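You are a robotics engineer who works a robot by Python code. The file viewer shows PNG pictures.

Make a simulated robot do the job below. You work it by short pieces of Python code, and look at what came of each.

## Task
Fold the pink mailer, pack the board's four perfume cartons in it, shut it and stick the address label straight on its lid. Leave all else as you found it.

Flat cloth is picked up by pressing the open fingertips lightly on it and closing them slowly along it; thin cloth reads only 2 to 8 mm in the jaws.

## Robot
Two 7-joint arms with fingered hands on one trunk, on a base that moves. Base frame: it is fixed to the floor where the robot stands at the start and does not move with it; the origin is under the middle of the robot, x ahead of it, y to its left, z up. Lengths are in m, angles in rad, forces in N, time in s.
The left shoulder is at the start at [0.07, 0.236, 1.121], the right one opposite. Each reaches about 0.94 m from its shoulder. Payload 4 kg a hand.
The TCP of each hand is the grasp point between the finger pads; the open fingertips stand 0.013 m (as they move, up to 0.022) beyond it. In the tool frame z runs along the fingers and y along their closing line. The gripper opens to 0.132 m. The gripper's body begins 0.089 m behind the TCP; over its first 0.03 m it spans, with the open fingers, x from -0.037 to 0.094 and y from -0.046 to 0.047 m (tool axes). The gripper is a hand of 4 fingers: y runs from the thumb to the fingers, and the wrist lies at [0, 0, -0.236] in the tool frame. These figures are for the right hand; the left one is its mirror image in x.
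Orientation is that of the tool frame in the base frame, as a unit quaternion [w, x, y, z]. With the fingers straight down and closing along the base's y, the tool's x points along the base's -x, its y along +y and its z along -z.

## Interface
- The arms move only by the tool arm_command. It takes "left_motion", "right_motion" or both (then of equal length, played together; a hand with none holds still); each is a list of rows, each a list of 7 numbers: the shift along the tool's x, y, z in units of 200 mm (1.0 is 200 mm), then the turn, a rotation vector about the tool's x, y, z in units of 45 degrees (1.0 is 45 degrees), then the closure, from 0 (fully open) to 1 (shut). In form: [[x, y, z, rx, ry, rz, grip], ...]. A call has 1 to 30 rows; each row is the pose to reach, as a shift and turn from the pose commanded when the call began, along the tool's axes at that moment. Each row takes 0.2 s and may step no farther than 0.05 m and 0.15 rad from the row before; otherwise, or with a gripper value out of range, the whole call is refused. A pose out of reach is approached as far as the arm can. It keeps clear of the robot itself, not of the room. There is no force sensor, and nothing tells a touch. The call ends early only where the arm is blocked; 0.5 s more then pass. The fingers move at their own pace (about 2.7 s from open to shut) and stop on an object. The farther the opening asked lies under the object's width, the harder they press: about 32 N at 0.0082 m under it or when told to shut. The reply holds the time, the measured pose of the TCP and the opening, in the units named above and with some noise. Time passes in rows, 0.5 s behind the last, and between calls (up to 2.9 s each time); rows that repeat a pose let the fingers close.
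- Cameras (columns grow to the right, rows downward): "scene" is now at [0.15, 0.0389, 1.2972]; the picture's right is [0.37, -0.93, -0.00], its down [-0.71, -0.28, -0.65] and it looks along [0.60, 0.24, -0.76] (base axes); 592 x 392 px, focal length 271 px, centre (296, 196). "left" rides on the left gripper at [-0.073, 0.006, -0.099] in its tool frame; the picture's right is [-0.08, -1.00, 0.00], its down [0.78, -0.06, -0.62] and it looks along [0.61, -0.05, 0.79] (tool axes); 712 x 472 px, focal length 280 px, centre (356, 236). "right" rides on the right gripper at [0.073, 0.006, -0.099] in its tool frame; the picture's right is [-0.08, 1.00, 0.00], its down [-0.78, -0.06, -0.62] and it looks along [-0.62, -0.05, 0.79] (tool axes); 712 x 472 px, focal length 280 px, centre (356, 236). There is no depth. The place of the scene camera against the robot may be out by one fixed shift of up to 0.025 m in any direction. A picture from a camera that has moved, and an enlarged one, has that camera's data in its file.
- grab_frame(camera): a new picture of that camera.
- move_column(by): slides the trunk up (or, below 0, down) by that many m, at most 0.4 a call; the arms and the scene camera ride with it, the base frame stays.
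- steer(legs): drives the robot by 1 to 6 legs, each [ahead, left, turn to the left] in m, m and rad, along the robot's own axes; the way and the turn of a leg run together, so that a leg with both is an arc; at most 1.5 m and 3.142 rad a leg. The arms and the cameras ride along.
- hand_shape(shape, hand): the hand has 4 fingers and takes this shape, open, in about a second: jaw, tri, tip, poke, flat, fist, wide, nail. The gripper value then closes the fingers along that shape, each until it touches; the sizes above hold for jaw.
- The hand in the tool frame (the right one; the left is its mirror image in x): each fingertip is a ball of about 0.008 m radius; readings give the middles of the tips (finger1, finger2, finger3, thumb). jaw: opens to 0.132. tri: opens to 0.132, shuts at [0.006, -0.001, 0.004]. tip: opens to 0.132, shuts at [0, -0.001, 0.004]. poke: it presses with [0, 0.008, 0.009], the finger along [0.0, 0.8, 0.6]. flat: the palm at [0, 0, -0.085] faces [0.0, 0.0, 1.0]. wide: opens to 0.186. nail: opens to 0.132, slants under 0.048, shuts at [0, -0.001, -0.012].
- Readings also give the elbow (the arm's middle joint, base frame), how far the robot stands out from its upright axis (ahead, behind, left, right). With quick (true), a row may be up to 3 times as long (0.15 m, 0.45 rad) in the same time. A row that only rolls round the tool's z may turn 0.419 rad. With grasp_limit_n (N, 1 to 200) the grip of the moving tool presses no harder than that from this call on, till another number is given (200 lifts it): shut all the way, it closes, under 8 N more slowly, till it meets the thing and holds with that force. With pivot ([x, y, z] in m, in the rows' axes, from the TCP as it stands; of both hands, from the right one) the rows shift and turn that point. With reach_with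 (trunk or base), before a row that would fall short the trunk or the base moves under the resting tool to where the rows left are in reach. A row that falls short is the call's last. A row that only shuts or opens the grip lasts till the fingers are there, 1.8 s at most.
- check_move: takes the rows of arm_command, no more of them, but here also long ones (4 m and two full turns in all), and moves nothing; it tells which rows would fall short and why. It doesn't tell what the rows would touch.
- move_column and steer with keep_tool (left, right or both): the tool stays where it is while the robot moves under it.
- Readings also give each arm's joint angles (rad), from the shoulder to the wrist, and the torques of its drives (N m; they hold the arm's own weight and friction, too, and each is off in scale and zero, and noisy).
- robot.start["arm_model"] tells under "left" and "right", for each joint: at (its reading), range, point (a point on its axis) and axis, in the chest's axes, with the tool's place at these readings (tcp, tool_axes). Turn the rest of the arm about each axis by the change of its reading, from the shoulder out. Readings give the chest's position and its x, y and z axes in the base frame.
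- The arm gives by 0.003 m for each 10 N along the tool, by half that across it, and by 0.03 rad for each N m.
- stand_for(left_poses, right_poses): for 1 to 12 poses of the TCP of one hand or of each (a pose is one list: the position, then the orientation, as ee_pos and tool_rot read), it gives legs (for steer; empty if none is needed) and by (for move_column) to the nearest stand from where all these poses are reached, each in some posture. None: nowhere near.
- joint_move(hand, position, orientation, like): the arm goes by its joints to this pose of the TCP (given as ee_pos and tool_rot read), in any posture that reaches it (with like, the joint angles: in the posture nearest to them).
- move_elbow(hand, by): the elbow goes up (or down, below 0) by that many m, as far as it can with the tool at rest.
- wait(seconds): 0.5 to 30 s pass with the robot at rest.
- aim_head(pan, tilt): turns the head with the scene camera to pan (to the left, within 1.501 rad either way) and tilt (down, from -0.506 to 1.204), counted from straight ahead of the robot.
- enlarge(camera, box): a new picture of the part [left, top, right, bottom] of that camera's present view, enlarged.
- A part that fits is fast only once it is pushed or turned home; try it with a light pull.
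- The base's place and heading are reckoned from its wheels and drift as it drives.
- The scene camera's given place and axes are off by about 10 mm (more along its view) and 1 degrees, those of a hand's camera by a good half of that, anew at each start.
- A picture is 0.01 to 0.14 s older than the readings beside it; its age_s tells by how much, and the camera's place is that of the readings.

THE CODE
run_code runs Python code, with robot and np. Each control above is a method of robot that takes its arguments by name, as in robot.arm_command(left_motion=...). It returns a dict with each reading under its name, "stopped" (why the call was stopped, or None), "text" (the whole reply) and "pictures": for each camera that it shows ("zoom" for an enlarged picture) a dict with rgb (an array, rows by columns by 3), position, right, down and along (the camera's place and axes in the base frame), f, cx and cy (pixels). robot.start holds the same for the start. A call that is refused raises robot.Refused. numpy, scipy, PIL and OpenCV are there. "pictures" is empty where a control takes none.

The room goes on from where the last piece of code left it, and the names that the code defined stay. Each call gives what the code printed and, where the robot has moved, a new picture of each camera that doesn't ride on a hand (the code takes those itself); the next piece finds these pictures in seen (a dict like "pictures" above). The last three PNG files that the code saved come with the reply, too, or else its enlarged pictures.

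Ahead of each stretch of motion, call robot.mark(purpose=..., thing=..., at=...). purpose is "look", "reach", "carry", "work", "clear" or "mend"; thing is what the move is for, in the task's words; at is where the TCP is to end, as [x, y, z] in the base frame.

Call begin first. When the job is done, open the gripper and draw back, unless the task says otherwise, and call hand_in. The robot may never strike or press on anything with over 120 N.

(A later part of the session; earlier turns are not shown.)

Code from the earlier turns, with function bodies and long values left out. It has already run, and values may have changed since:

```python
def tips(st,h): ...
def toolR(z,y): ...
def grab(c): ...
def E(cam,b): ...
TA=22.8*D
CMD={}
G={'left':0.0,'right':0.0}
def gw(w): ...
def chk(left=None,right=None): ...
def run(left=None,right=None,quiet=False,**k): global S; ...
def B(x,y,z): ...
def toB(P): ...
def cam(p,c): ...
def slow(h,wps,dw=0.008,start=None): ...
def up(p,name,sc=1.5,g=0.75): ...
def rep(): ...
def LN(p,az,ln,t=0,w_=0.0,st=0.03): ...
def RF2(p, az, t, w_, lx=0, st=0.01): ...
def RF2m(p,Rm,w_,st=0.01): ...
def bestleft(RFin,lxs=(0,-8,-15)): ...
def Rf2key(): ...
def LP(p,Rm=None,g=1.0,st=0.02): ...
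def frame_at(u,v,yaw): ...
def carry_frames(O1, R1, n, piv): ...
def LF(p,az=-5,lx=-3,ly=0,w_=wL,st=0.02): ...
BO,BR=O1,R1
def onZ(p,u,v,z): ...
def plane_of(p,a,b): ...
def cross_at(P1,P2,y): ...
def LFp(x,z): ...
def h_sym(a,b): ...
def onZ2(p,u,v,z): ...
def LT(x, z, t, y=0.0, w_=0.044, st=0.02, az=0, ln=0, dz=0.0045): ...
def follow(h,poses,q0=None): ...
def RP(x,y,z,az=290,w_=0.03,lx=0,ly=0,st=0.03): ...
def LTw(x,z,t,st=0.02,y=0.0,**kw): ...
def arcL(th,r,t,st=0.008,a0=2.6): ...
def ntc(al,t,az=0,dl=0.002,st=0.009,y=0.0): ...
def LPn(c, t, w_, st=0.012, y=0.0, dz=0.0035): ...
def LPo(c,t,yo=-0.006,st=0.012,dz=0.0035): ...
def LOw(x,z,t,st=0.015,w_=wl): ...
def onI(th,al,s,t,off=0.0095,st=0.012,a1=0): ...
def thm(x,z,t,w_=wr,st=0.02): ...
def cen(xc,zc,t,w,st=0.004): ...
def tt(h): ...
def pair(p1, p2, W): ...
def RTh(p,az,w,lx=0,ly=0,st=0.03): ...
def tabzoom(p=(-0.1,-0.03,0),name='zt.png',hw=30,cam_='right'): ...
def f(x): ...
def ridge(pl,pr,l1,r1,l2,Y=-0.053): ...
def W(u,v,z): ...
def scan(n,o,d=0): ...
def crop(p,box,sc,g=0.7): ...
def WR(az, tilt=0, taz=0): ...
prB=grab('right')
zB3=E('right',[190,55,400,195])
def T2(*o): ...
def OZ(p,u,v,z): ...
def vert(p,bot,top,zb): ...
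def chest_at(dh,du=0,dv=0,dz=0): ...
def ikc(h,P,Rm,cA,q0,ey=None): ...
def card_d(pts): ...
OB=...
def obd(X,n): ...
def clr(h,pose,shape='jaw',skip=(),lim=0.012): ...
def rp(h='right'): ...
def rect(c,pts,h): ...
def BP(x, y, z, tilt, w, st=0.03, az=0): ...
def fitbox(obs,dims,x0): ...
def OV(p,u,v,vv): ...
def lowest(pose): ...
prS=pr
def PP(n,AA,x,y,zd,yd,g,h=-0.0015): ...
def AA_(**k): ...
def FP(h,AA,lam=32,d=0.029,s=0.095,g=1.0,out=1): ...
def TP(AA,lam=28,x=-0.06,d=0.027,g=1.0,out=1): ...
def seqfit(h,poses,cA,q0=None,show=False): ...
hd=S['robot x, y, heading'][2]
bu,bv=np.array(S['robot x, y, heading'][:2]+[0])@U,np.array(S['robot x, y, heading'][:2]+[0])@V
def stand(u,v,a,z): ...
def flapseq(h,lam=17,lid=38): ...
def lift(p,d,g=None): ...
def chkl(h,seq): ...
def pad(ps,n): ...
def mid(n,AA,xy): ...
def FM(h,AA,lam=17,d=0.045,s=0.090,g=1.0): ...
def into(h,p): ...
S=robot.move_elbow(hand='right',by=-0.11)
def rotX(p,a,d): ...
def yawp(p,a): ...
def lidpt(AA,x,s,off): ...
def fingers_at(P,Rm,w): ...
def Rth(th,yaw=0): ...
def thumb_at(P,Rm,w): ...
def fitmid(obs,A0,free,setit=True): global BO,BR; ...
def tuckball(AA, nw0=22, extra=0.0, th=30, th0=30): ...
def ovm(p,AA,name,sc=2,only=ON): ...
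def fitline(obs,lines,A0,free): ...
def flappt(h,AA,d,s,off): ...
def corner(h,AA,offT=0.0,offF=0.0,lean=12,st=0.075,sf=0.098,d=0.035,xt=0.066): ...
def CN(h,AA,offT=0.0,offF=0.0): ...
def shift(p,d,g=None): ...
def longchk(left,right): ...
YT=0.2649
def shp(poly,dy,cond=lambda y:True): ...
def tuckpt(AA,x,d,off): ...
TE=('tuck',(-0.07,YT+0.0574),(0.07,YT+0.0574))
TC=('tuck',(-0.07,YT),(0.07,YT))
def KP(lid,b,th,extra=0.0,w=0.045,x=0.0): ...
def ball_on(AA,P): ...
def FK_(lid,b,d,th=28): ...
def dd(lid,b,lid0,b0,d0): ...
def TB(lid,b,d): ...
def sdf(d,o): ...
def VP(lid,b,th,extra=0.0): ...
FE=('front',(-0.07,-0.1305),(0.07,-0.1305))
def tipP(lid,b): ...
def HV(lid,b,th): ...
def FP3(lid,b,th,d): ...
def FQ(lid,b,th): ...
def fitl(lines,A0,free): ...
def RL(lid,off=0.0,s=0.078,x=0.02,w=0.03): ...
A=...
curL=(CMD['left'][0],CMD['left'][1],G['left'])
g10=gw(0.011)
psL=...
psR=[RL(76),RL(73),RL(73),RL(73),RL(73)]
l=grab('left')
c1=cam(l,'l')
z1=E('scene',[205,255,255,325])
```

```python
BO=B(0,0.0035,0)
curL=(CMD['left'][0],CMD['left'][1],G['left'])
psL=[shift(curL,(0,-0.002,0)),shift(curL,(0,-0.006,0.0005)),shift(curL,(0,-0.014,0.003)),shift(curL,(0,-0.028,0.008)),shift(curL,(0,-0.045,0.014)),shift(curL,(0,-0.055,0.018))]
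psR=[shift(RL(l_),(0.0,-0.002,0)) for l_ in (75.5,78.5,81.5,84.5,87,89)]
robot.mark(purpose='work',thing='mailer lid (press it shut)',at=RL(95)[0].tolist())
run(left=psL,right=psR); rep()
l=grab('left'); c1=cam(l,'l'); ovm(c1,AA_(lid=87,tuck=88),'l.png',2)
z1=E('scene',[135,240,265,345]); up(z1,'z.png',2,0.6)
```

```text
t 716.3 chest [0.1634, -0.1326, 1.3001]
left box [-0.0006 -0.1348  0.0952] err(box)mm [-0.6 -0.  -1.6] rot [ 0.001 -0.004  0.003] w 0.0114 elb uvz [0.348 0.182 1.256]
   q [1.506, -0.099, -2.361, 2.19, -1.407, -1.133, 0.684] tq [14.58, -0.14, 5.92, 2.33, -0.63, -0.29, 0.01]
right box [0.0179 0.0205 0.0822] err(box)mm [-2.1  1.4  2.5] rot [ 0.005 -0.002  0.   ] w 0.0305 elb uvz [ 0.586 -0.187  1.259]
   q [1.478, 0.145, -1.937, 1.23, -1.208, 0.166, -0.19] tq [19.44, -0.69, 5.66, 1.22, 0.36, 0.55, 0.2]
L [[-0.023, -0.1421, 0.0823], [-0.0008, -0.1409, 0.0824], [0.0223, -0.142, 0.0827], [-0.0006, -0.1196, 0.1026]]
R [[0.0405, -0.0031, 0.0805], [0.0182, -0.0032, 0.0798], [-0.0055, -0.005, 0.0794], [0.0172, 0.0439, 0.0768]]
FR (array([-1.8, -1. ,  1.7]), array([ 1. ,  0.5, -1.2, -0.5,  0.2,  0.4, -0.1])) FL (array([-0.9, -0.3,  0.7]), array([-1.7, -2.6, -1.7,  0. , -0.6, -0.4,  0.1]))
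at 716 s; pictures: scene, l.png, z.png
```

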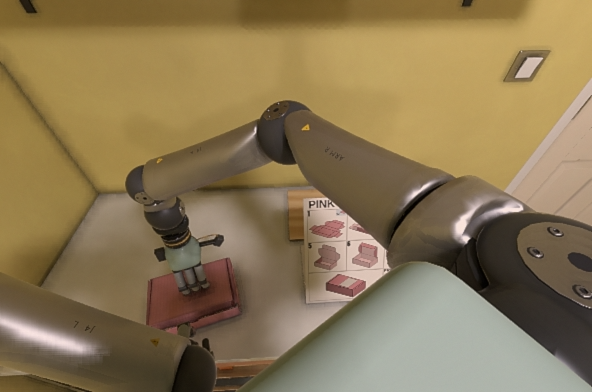

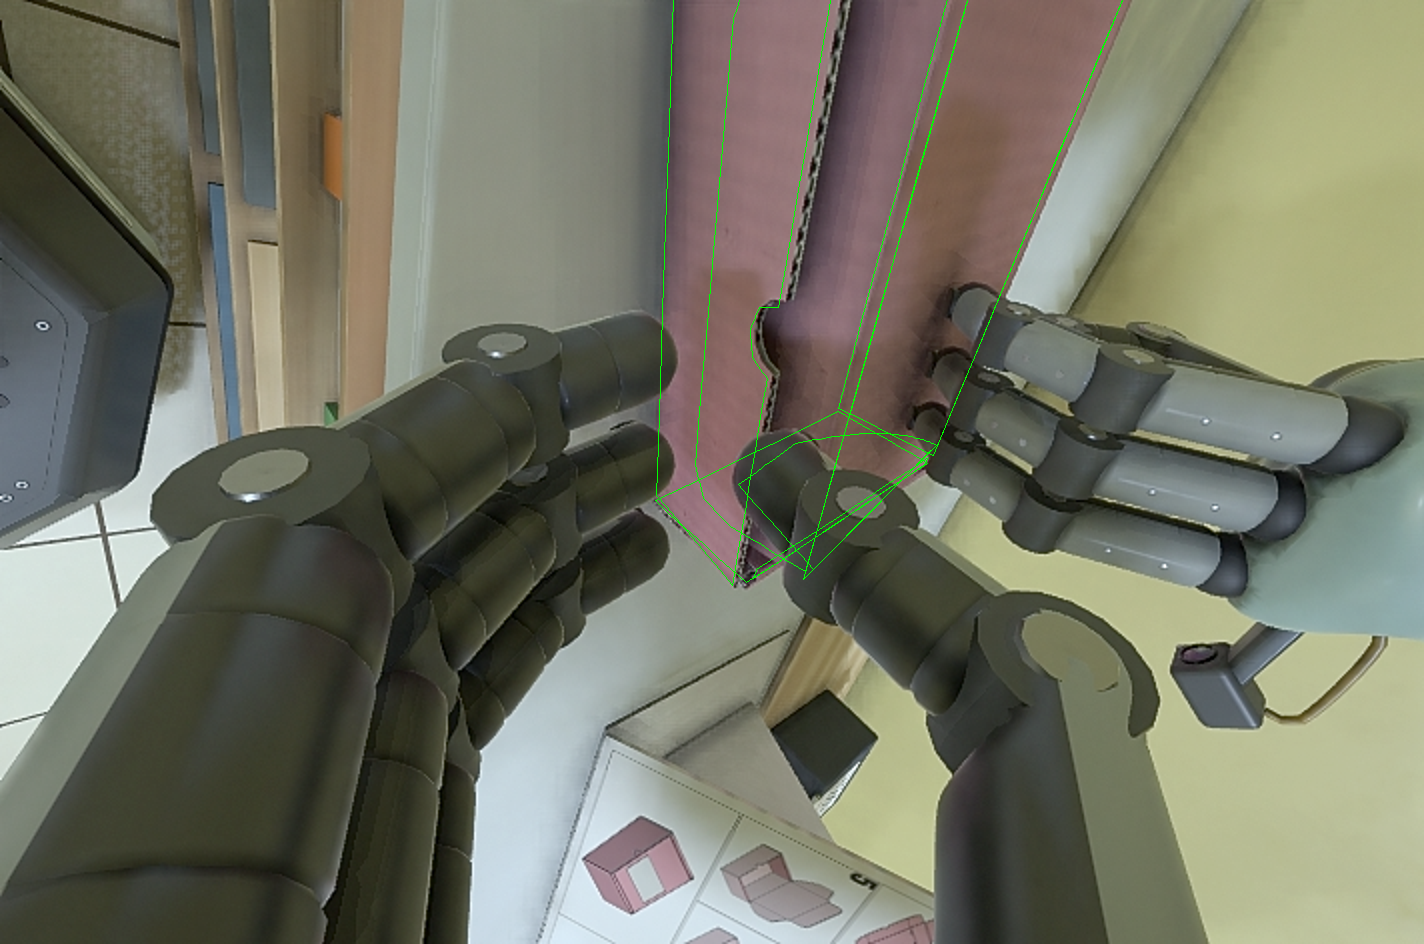

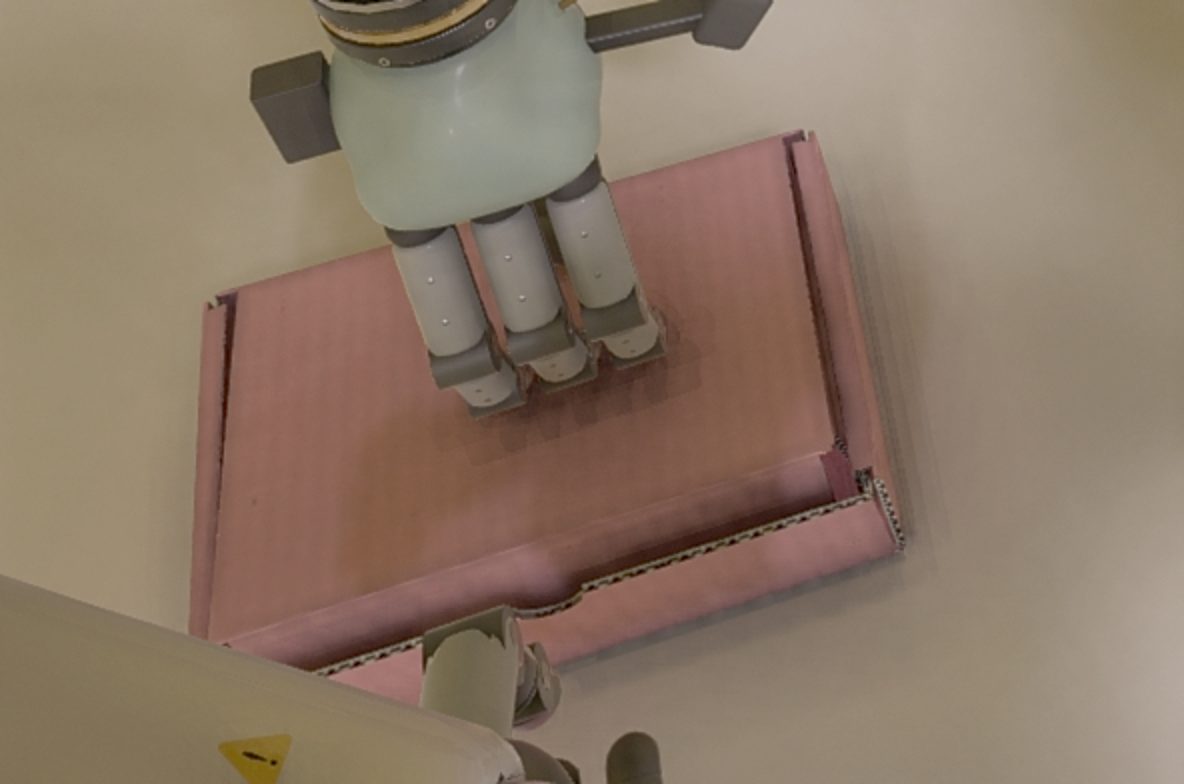

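```python
import inspect
rep()
```

```text
L [[-0.023, -0.1421, 0.0823], [-0.0008, -0.1409, 0.0824], [0.0223, -0.142, 0.0827], [-0.0006, -0.1196, 0.1026]]
R [[0.0405, -0.0031, 0.0805], [0.0182, -0.0032, 0.0798], [-0.0055, -0.005, 0.0794], [0.0172, 0.0439, 0.0768]]
FR (array([-1.8, -1. ,  1.7]), array([ 1. ,  0.5, -1.2, -0.5,  0.2,  0.4, -0.1])) FL (array([-0.9, -0.3,  0.7]), array([-1.7, -2.6, -1.7,  0. , -0.6, -0.4,  0.1]))
at 716 s; pictures: none, as the robot has not moved
```

```python
pl=grab('left'); pr=grab('right'); ps=grab('scene')
up(pl,'l.png',2); up(pr,'r.png',2); up(ps,'s.png',2)
print(toB(CMD['right'][0]),CMD['right'][1].round(3),G)
print((BR.T@CMD['right'][1]).round(3))
print(S['right_joint angles'],S['left_joint angles'])
```

```text
[0.02   0.0192 0.0797] [[ 0.632 -0.768 -0.108]
 [-0.775 -0.625 -0.088]
 [ 0.     0.139 -0.99 ]] {'left': 0.9166666666666666, 'right': 0.7727272727272727}
[[ 1.     0.    -0.   ]
 [ 0.    -0.99  -0.139]
 [ 0.     0.139 -0.99 ]]
[1.478, 0.145, -1.937, 1.23, -1.208, 0.166, -0.19] [1.506, -0.099, -2.361, 2.19, -1.407, -1.133, 0.684]
at 716 s; pictures: l.png, r.png, s.png
```

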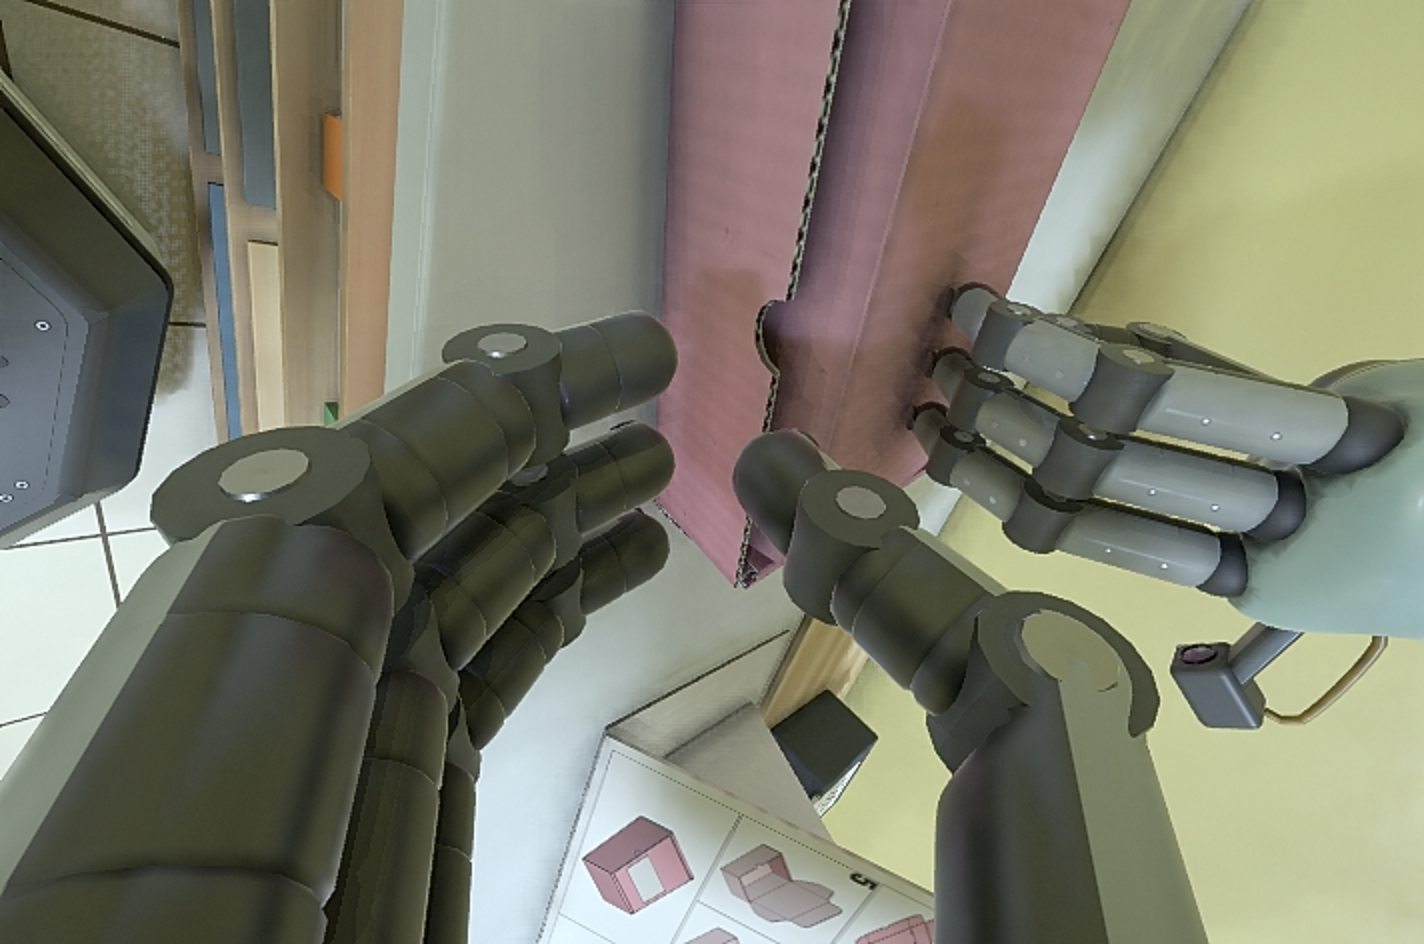

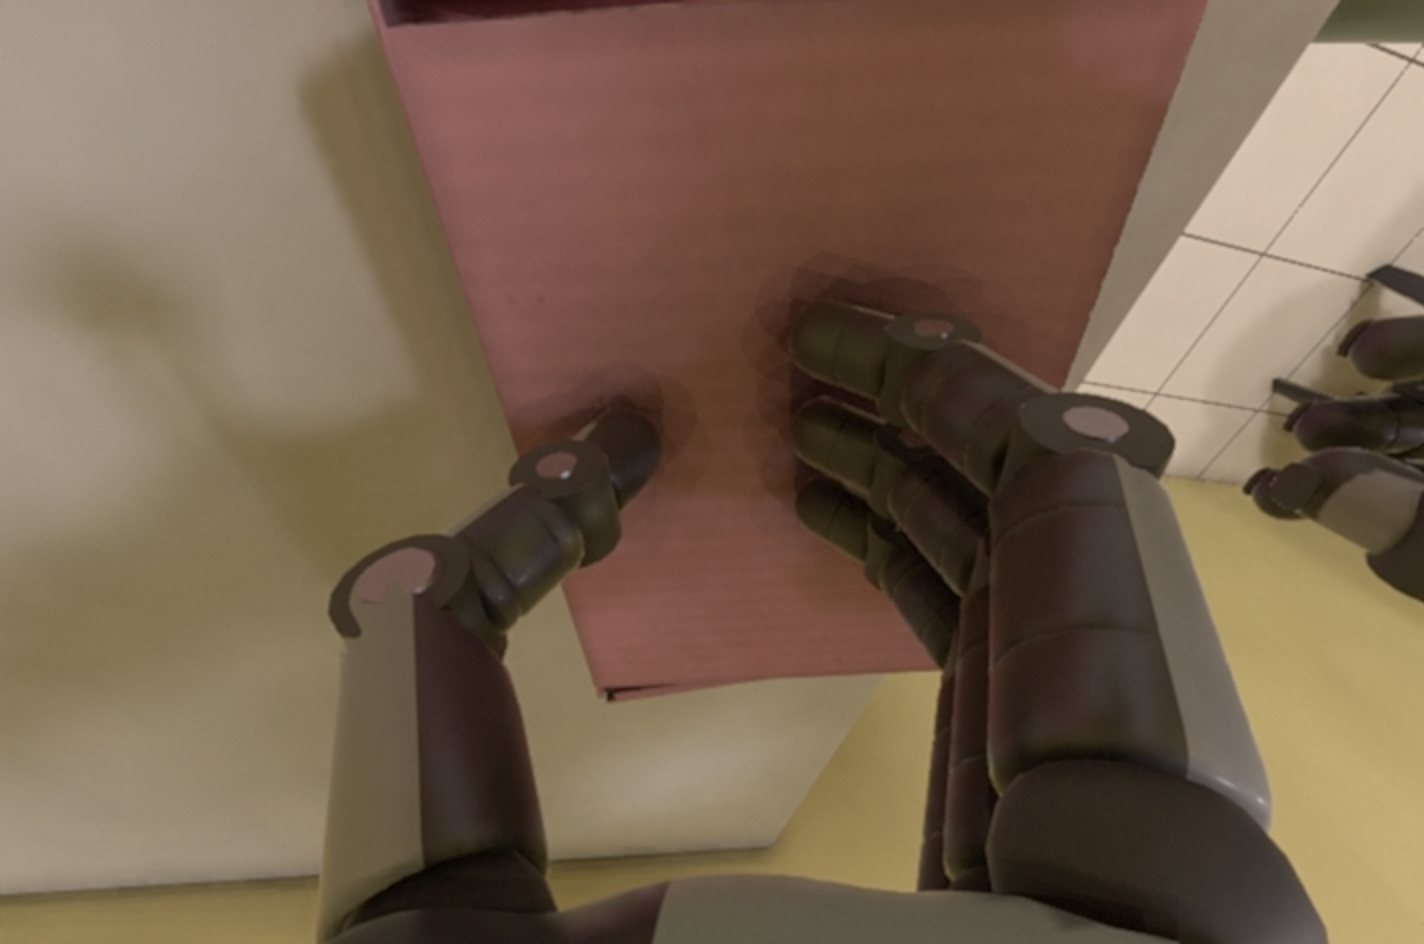

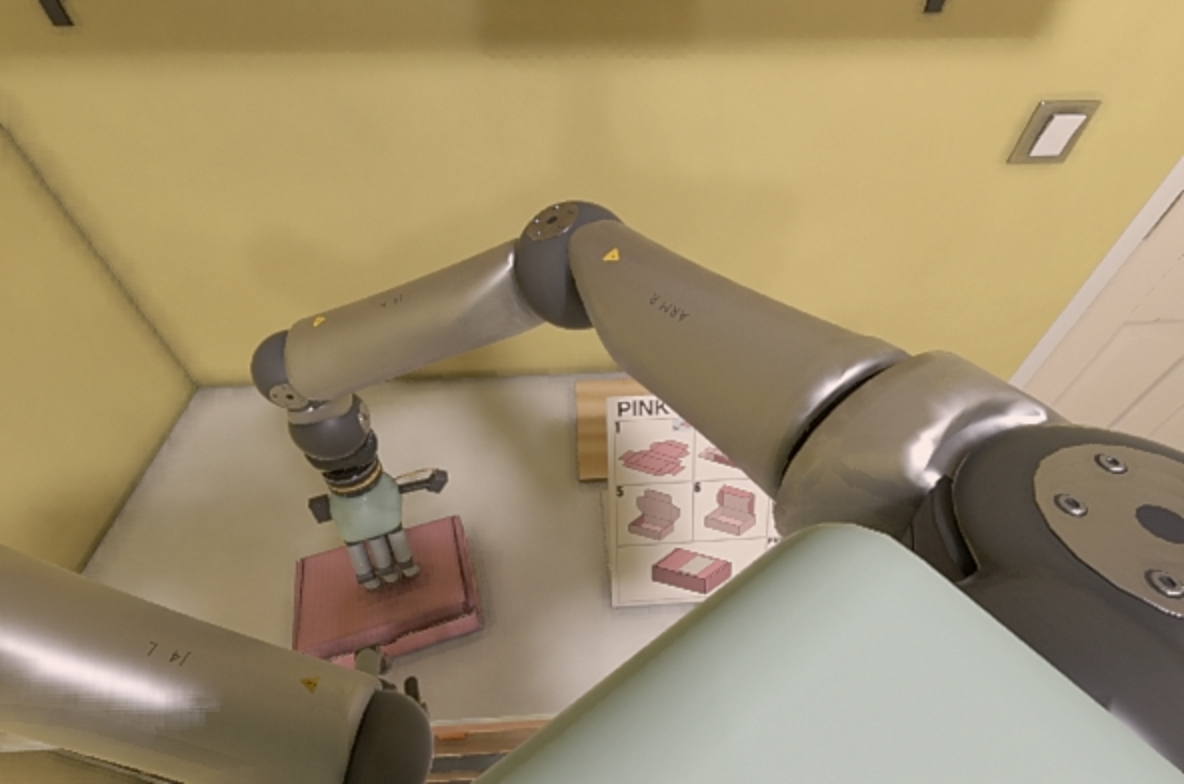

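```python
Rv=BR@toolR((0,-0.02,-1),(0,-1,0)) 
print((BR.T@Rv).round(3))
p1=fingers_at(B(0.02,-0.005,0.0735),Rv,0.03)
p2=fingers_at(B(0.02,-0.005,0.0665),Rv,0.03)
print(toB(p1[0]),toB(p2[0]))
pp=slow('right',[(*p1,0.003),(*p2,0.003)])
print(len(pp)); chk(None,pp)
```

```text
[[ 1.   -0.   -0.  ]
 [ 0.   -1.   -0.02]
 [ 0.    0.02 -1.  ]]
[0.02   0.0183 0.078 ] [0.02   0.0183 0.071 ]
4
every row is in reach
right fingertips at the last pose, as now bent (base frame): [[0.493, 0.248, 0.82], [0.478, 0.266, 0.82], [0.462, 0.283, 0.819], [0.515, 0.296, 0.821]]
at 716 s; pictures: scene
```

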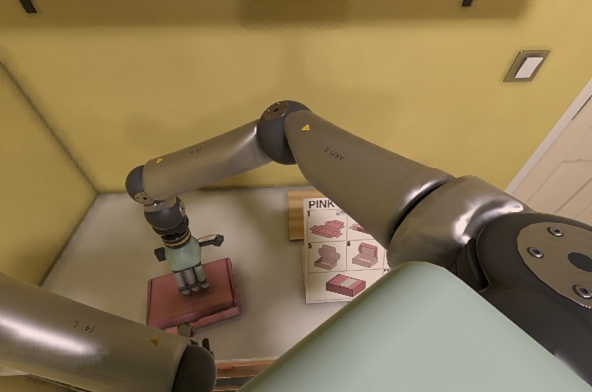

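```python
robot.mark(purpose='work',thing='lid of the pink mailer',at=p2[0].tolist())
run(right=pp); rep()
pl=grab('left'); pr=grab('right')
up(pl,'l.png',2); up(pr,'r.png',2)
```

```text
t 717.4 chest [0.1645, -0.1344, 1.2992]
left box [ 0.0004 -0.1343  0.0957] err(box)mm [ 0.4  0.5 -1.1] rot [ 0.001 -0.004  0.003] w 0.0114 elb uvz [0.352 0.183 1.256]
   q [1.506, -0.099, -2.361, 2.19, -1.403, -1.129, 0.681] tq [14.34, 0.71, 5.55, 2.49, -0.51, -0.36, -0.13]
right box [0.019  0.0189 0.075 ] err(box)mm [-1.   0.6  4. ] rot [0.013 0.001 0.003] w 0.0296 elb uvz [ 0.589 -0.193  1.257]
   q [1.475, 0.171, -1.943, 1.358, -1.171, -0.005, -0.094] tq [16.19, -1.24, 4.16, 1.76, 0.03, 0.39, 0.3]
L [[-0.022, -0.1416, 0.0828], [0.0002, -0.1404, 0.0829], [0.0233, -0.1415, 0.0831], [0.0005, -0.1191, 0.1031]]
R [[0.0416, -0.0042, 0.0702], [0.0192, -0.0043, 0.0697], [-0.0035, -0.0037, 0.0707], [0.0182, 0.0428, 0.0726]]
FR (array([-1.1, -0.9, -4. ]), array([ 0.8, -0.5, -0.8, -0. ,  0.1,  0.1,  0. ])) FL (array([-1.3, -0.3,  0.6]), array([-1.9, -1.8, -1.9,  0.2, -0.5, -0.5, -0. ]))
at 717 s; pictures: scene, l.png, r.png
```

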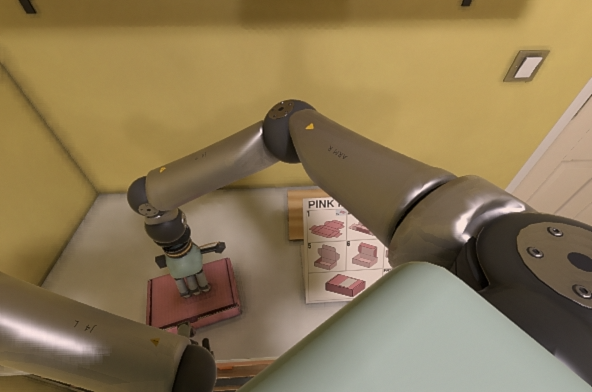

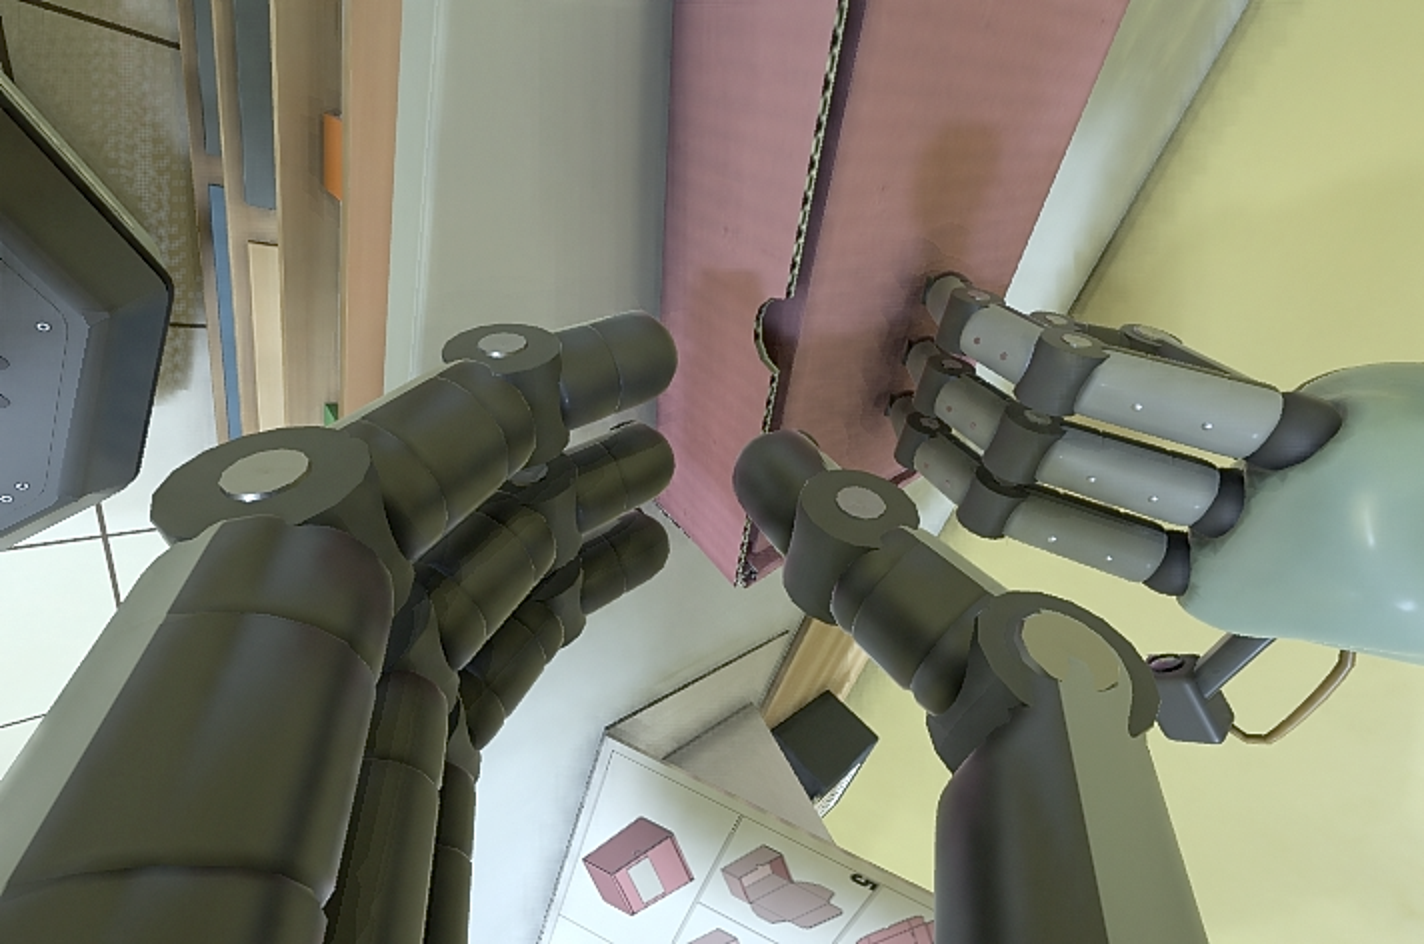

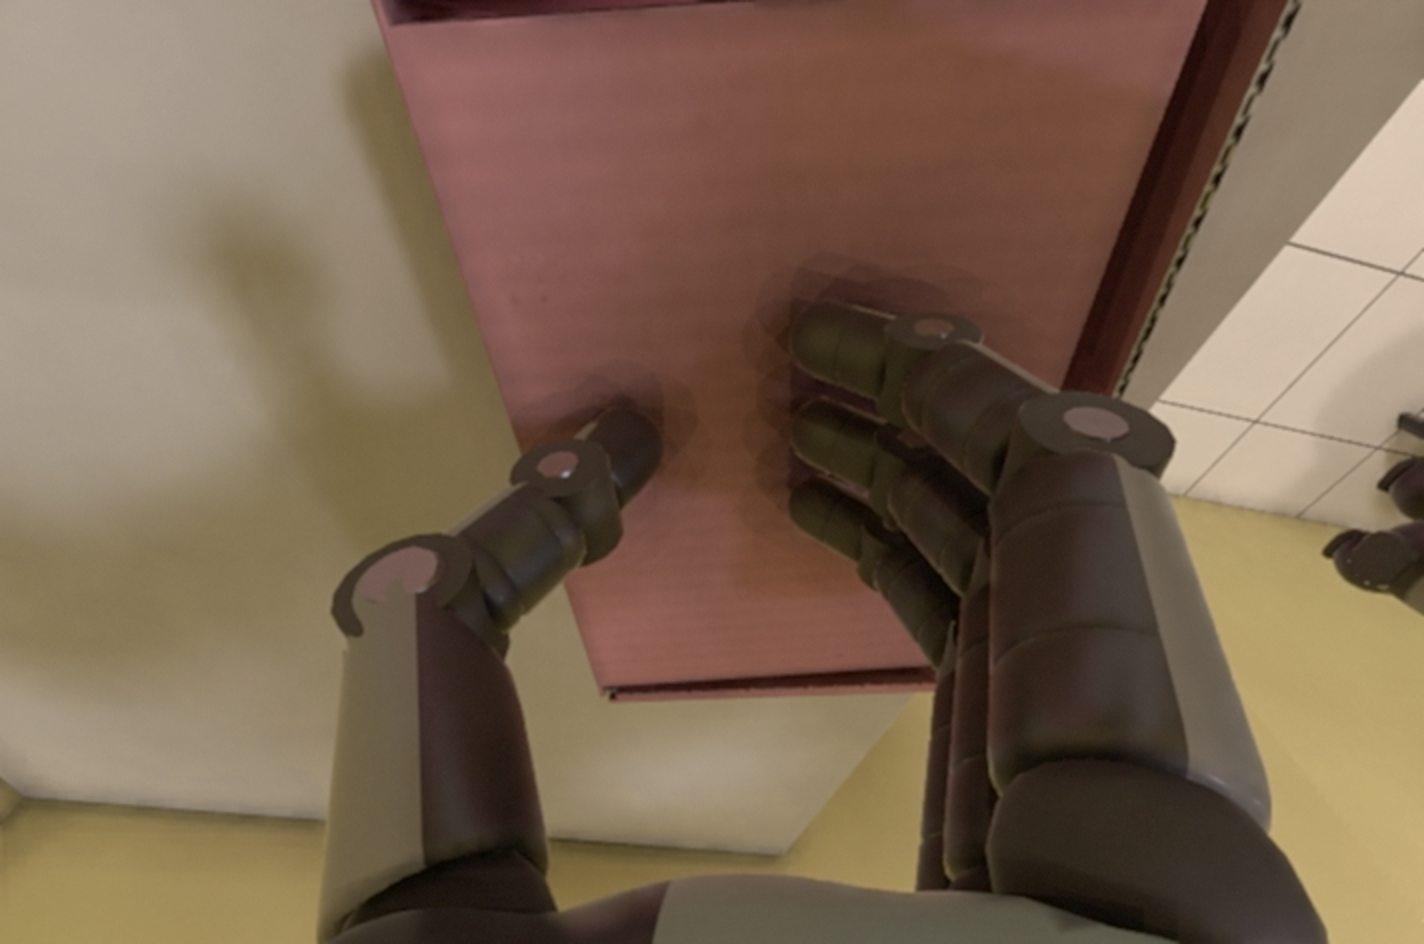

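```python
print(A); print(TE,TC,FE)
ovm(cam(pl,'l'),AA_(lid=95,tuck=85),'ol.png'); ovm(cam(pr,'r'),AA_(lid=95,tuck=85),'or.png')
```

```text
{'front': np.float64(82.30350480920082), 'eFL': 90, 'eFR': 90, 'back': 85, 'eBL': 90, 'lid': np.float64(68.38165520506526), 'eBR': 90, 'oR': 90, 'sR': 83, 'iR': 96, 'oL': 90, 'sL': 78, 'iL': 102, 'tuck': np.float64(99.1731329094506), 'fL': 90, 'fR': 90}
('tuck', (-0.07, 0.32230000000000003), (0.07, 0.32230000000000003)) ('tuck', (-0.07, 0.2649), (0.07, 0.2649)) ('front', (-0.07, -0.1305), (0.07, -0.1305))
at 717 s; pictures: ol.png, or.png
```

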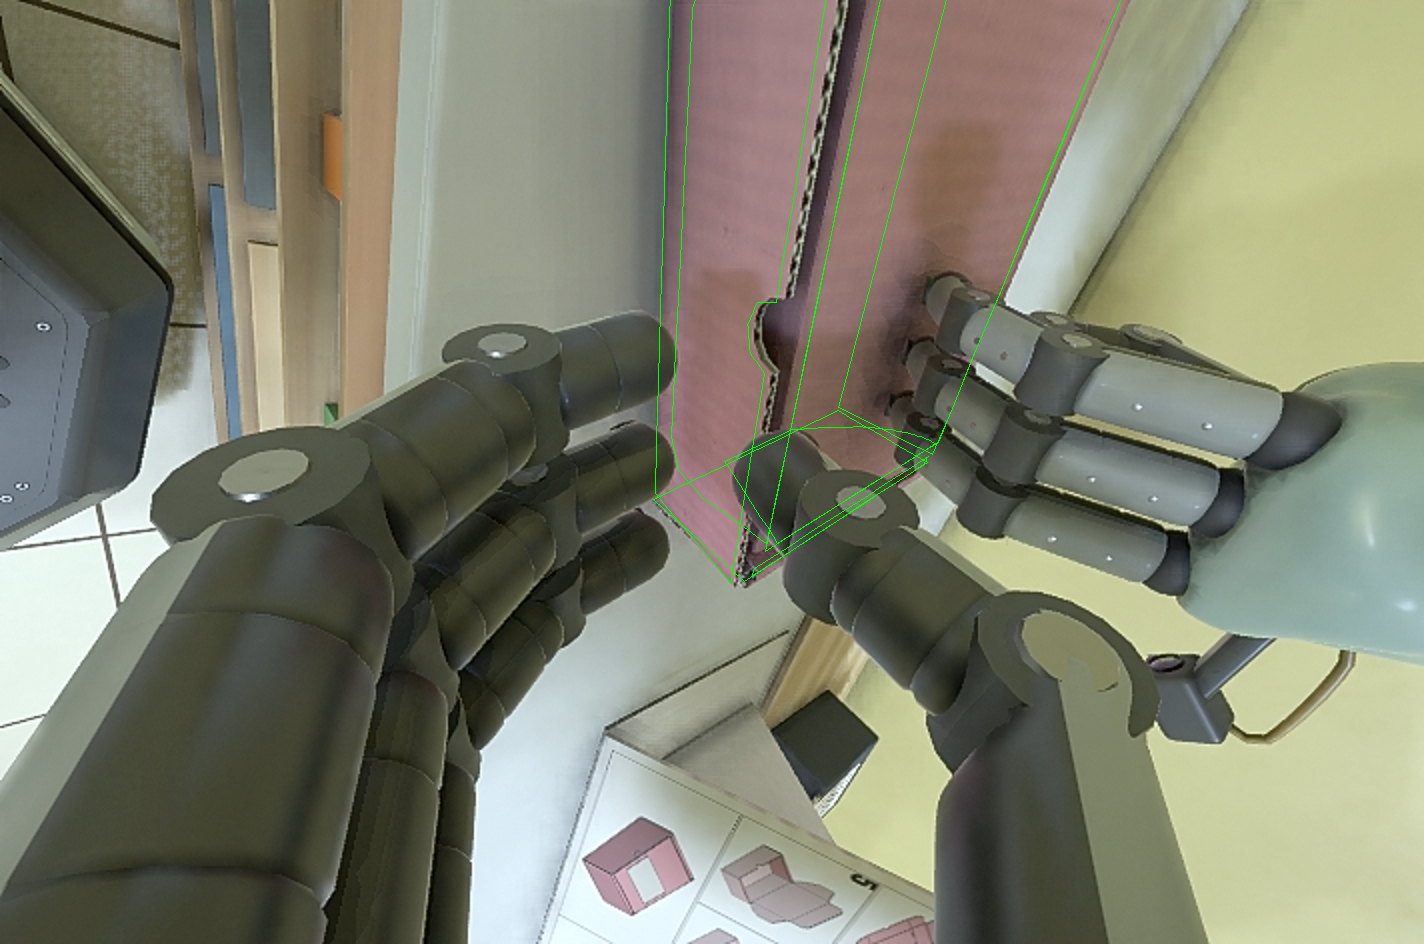

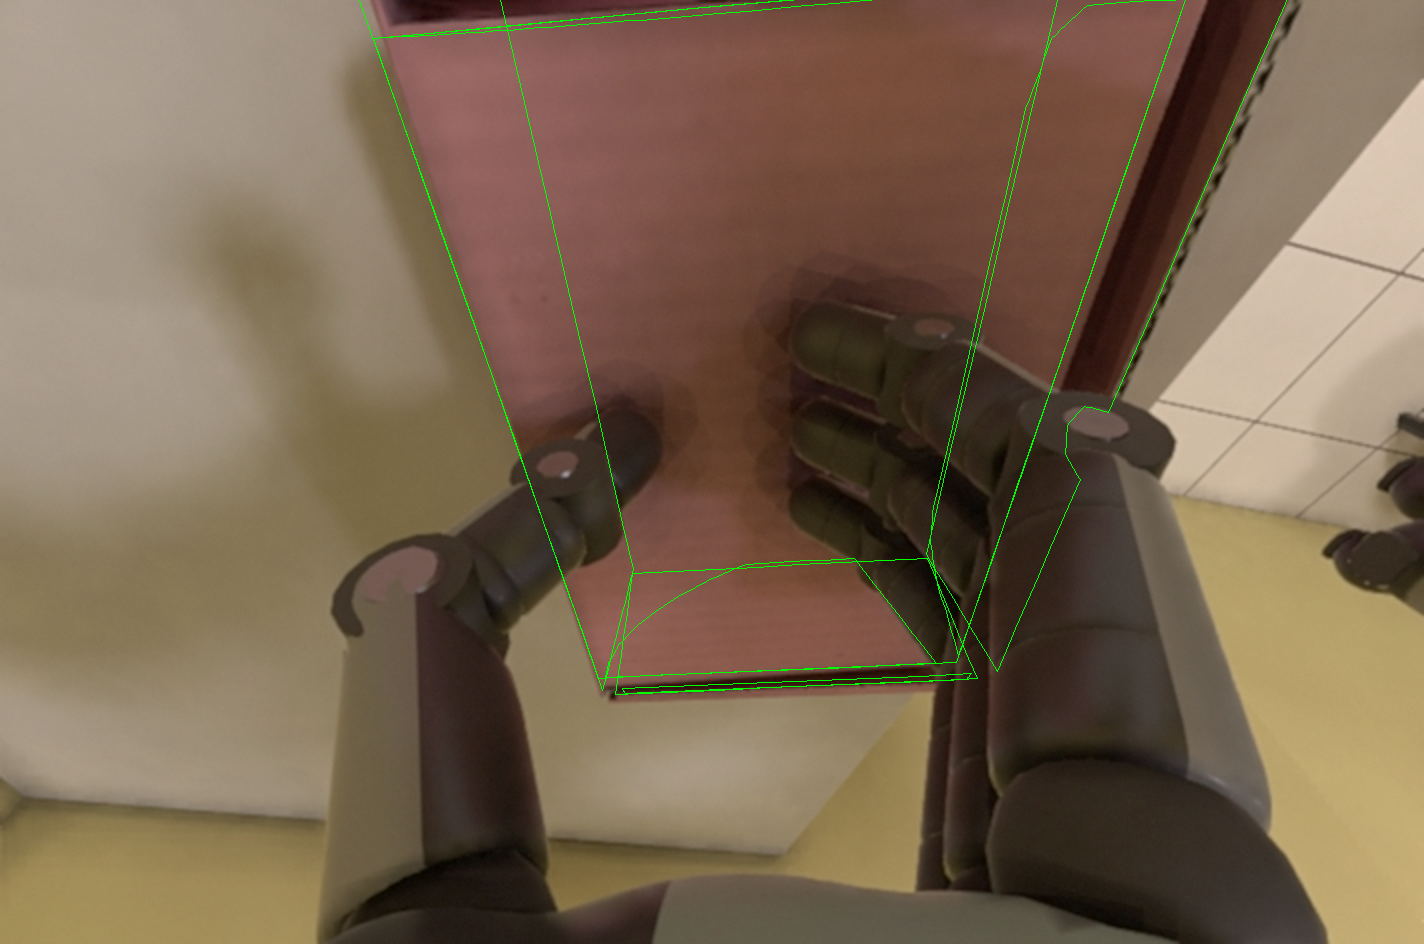

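```python
p3=shift(p2,(0,0,0.019))
robot.mark(purpose='clear',thing='lid of the pink mailer',at=p3[0].tolist())
run(right=slow('right',[(*p3,0.005)])); rep()
pl=grab('left'); pr=grab('right')
ovm(cam(pl,'l'),AA_(lid=95,tuck=85),'ol.png'); ovm(cam(pr,'r'),AA_(lid=95,tuck=85),'or.png')
```

```text
t 718.7 chest [0.1663, -0.1337, 1.2992]
left box [ 0.0003 -0.1342  0.0955] err(box)mm [ 0.3  0.5 -1.3] rot [-0.002 -0.003  0.004] w 0.0114 elb uvz [0.352 0.183 1.256]
   q [1.506, -0.101, -2.36, 2.192, -1.412, -1.129, 0.691] tq [13.56, -0.15, 5.28, 2.26, -0.71, -0.37, -0.02]
right box [0.0187 0.0189 0.0916] err(box)mm [-1.3  0.6  1.6] rot [ 0. -0.  0.] w 0.0295 elb uvz [ 0.591 -0.197  1.264]
   q [1.499, 0.182, -1.923, 1.386, -1.199, 0.012, -0.08] tq [22.91, -0.36, 7.61, 1.69, -0.28, 0.14, 0.19]
L [[-0.0221, -0.1416, 0.0826], [0.0001, -0.1404, 0.0827], [0.0232, -0.1415, 0.083], [0.0004, -0.119, 0.1029]]
R [[0.0413, -0.0044, 0.0872], [0.0189, -0.0044, 0.0865], [-0.0038, -0.0037, 0.0875], [0.018, 0.0427, 0.0889]]
FR (array([-0. , -2.1, 10.1]), array([ 0.9,  0.5, -0.8, -0.1,  0.1,  0.2, -0.2])) FL (array([-1. ,  0. , -0.5]), array([-2.4, -2.7, -2.1,  0.1, -0.8, -0.5,  0.1]))
at 719 s; pictures: scene, ol.png, or.png
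```

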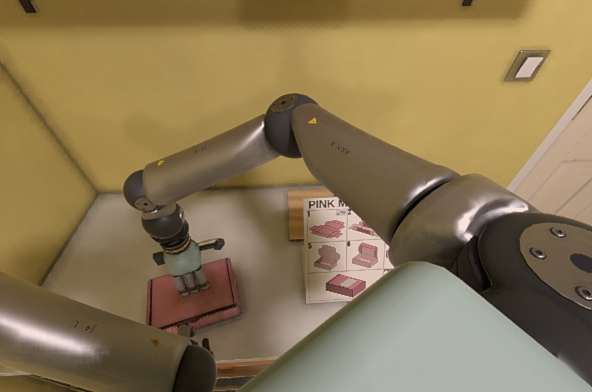

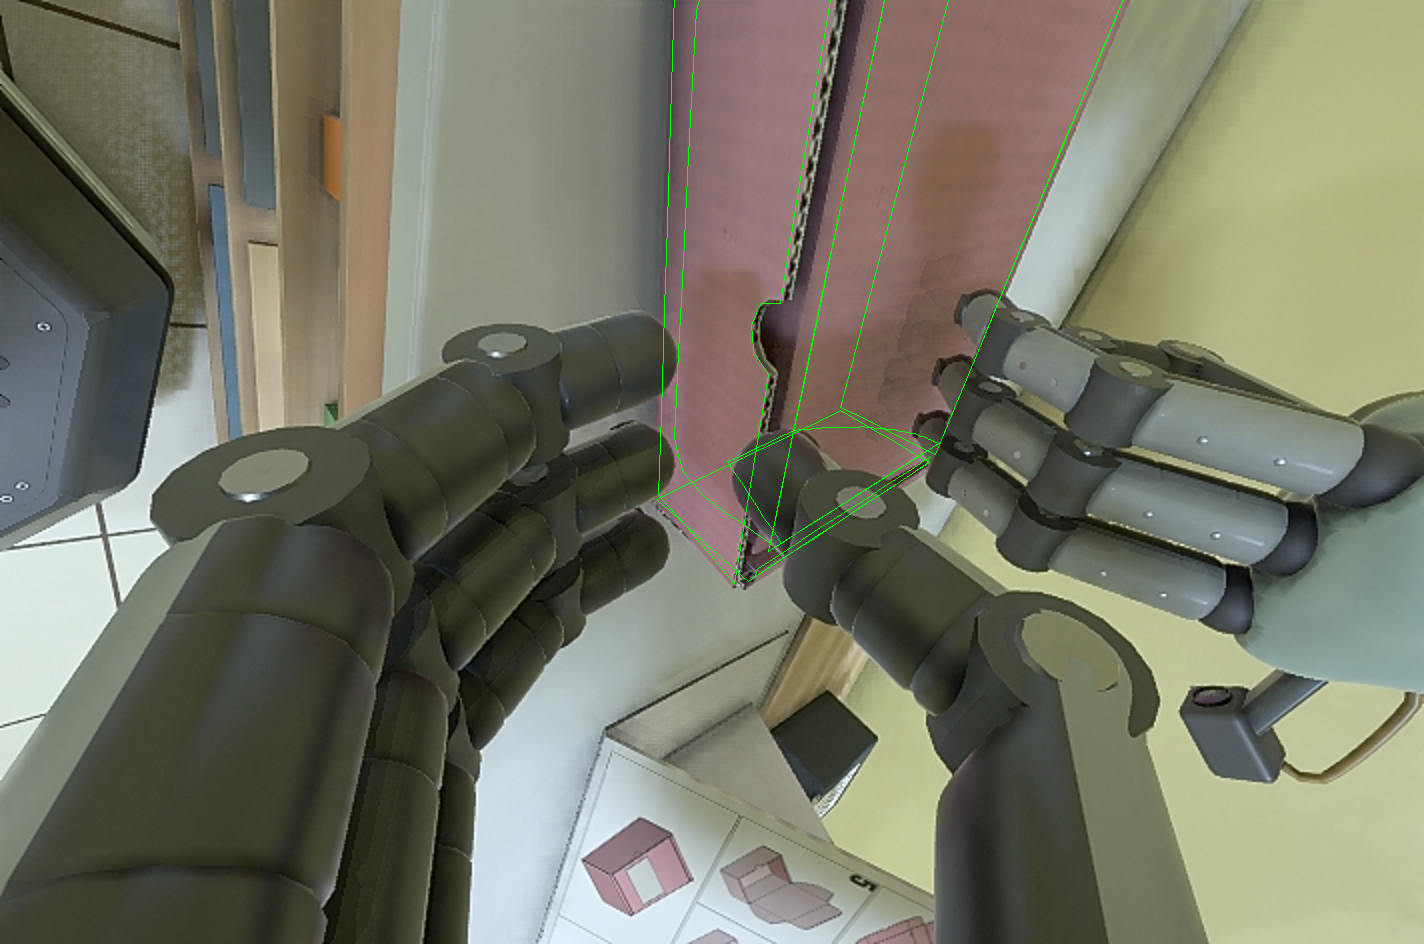

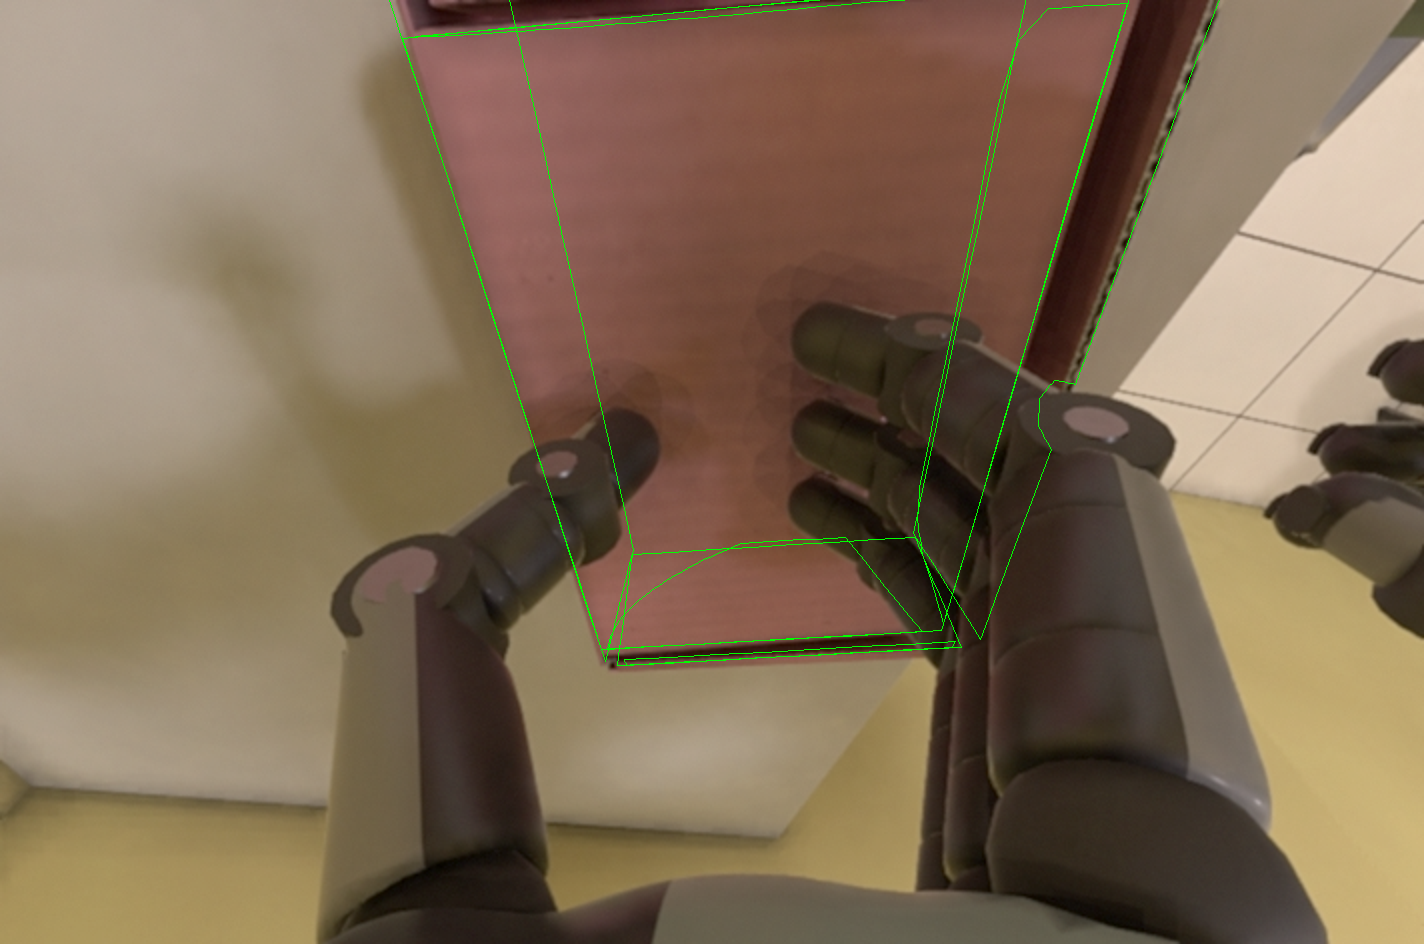

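```python
A.update(lid=95.3,tuck=86,front=83)
up(prB,'a.png',2); up(zB3,'b.png',1.5); up(prS,'c.png',2)
print(OB)
print(bu,bv,hd,TA)
```

```text
{'disp': ((np.float64(0.8105), np.float64(-0.42529999999999996), np.float64(0.8)), (0.0535, 0.0585, 0.038), 0), 'label': ((np.float64(0.773), np.float64(-0.42579999999999996), np.float64(0.838)), (0.066, 0.038, 0.001), 0), 'board': ((np.float64(0.843), np.float64(-0.3468), np.float64(0.756)), (0.115, 0.165, 0.006), 0), 'wall': ((1.09, 0, 1.2), (0.1, 2, 1), 0), 'sam': ((0.85, -0.2796, 0.7724), (0.042, 0.0277, 0.0104), 68.6)}
0.09506845631420235 -0.18879213069944042 0.956 0.39793506945470714
at 719 s; pictures: a.png, b.png, c.png
```

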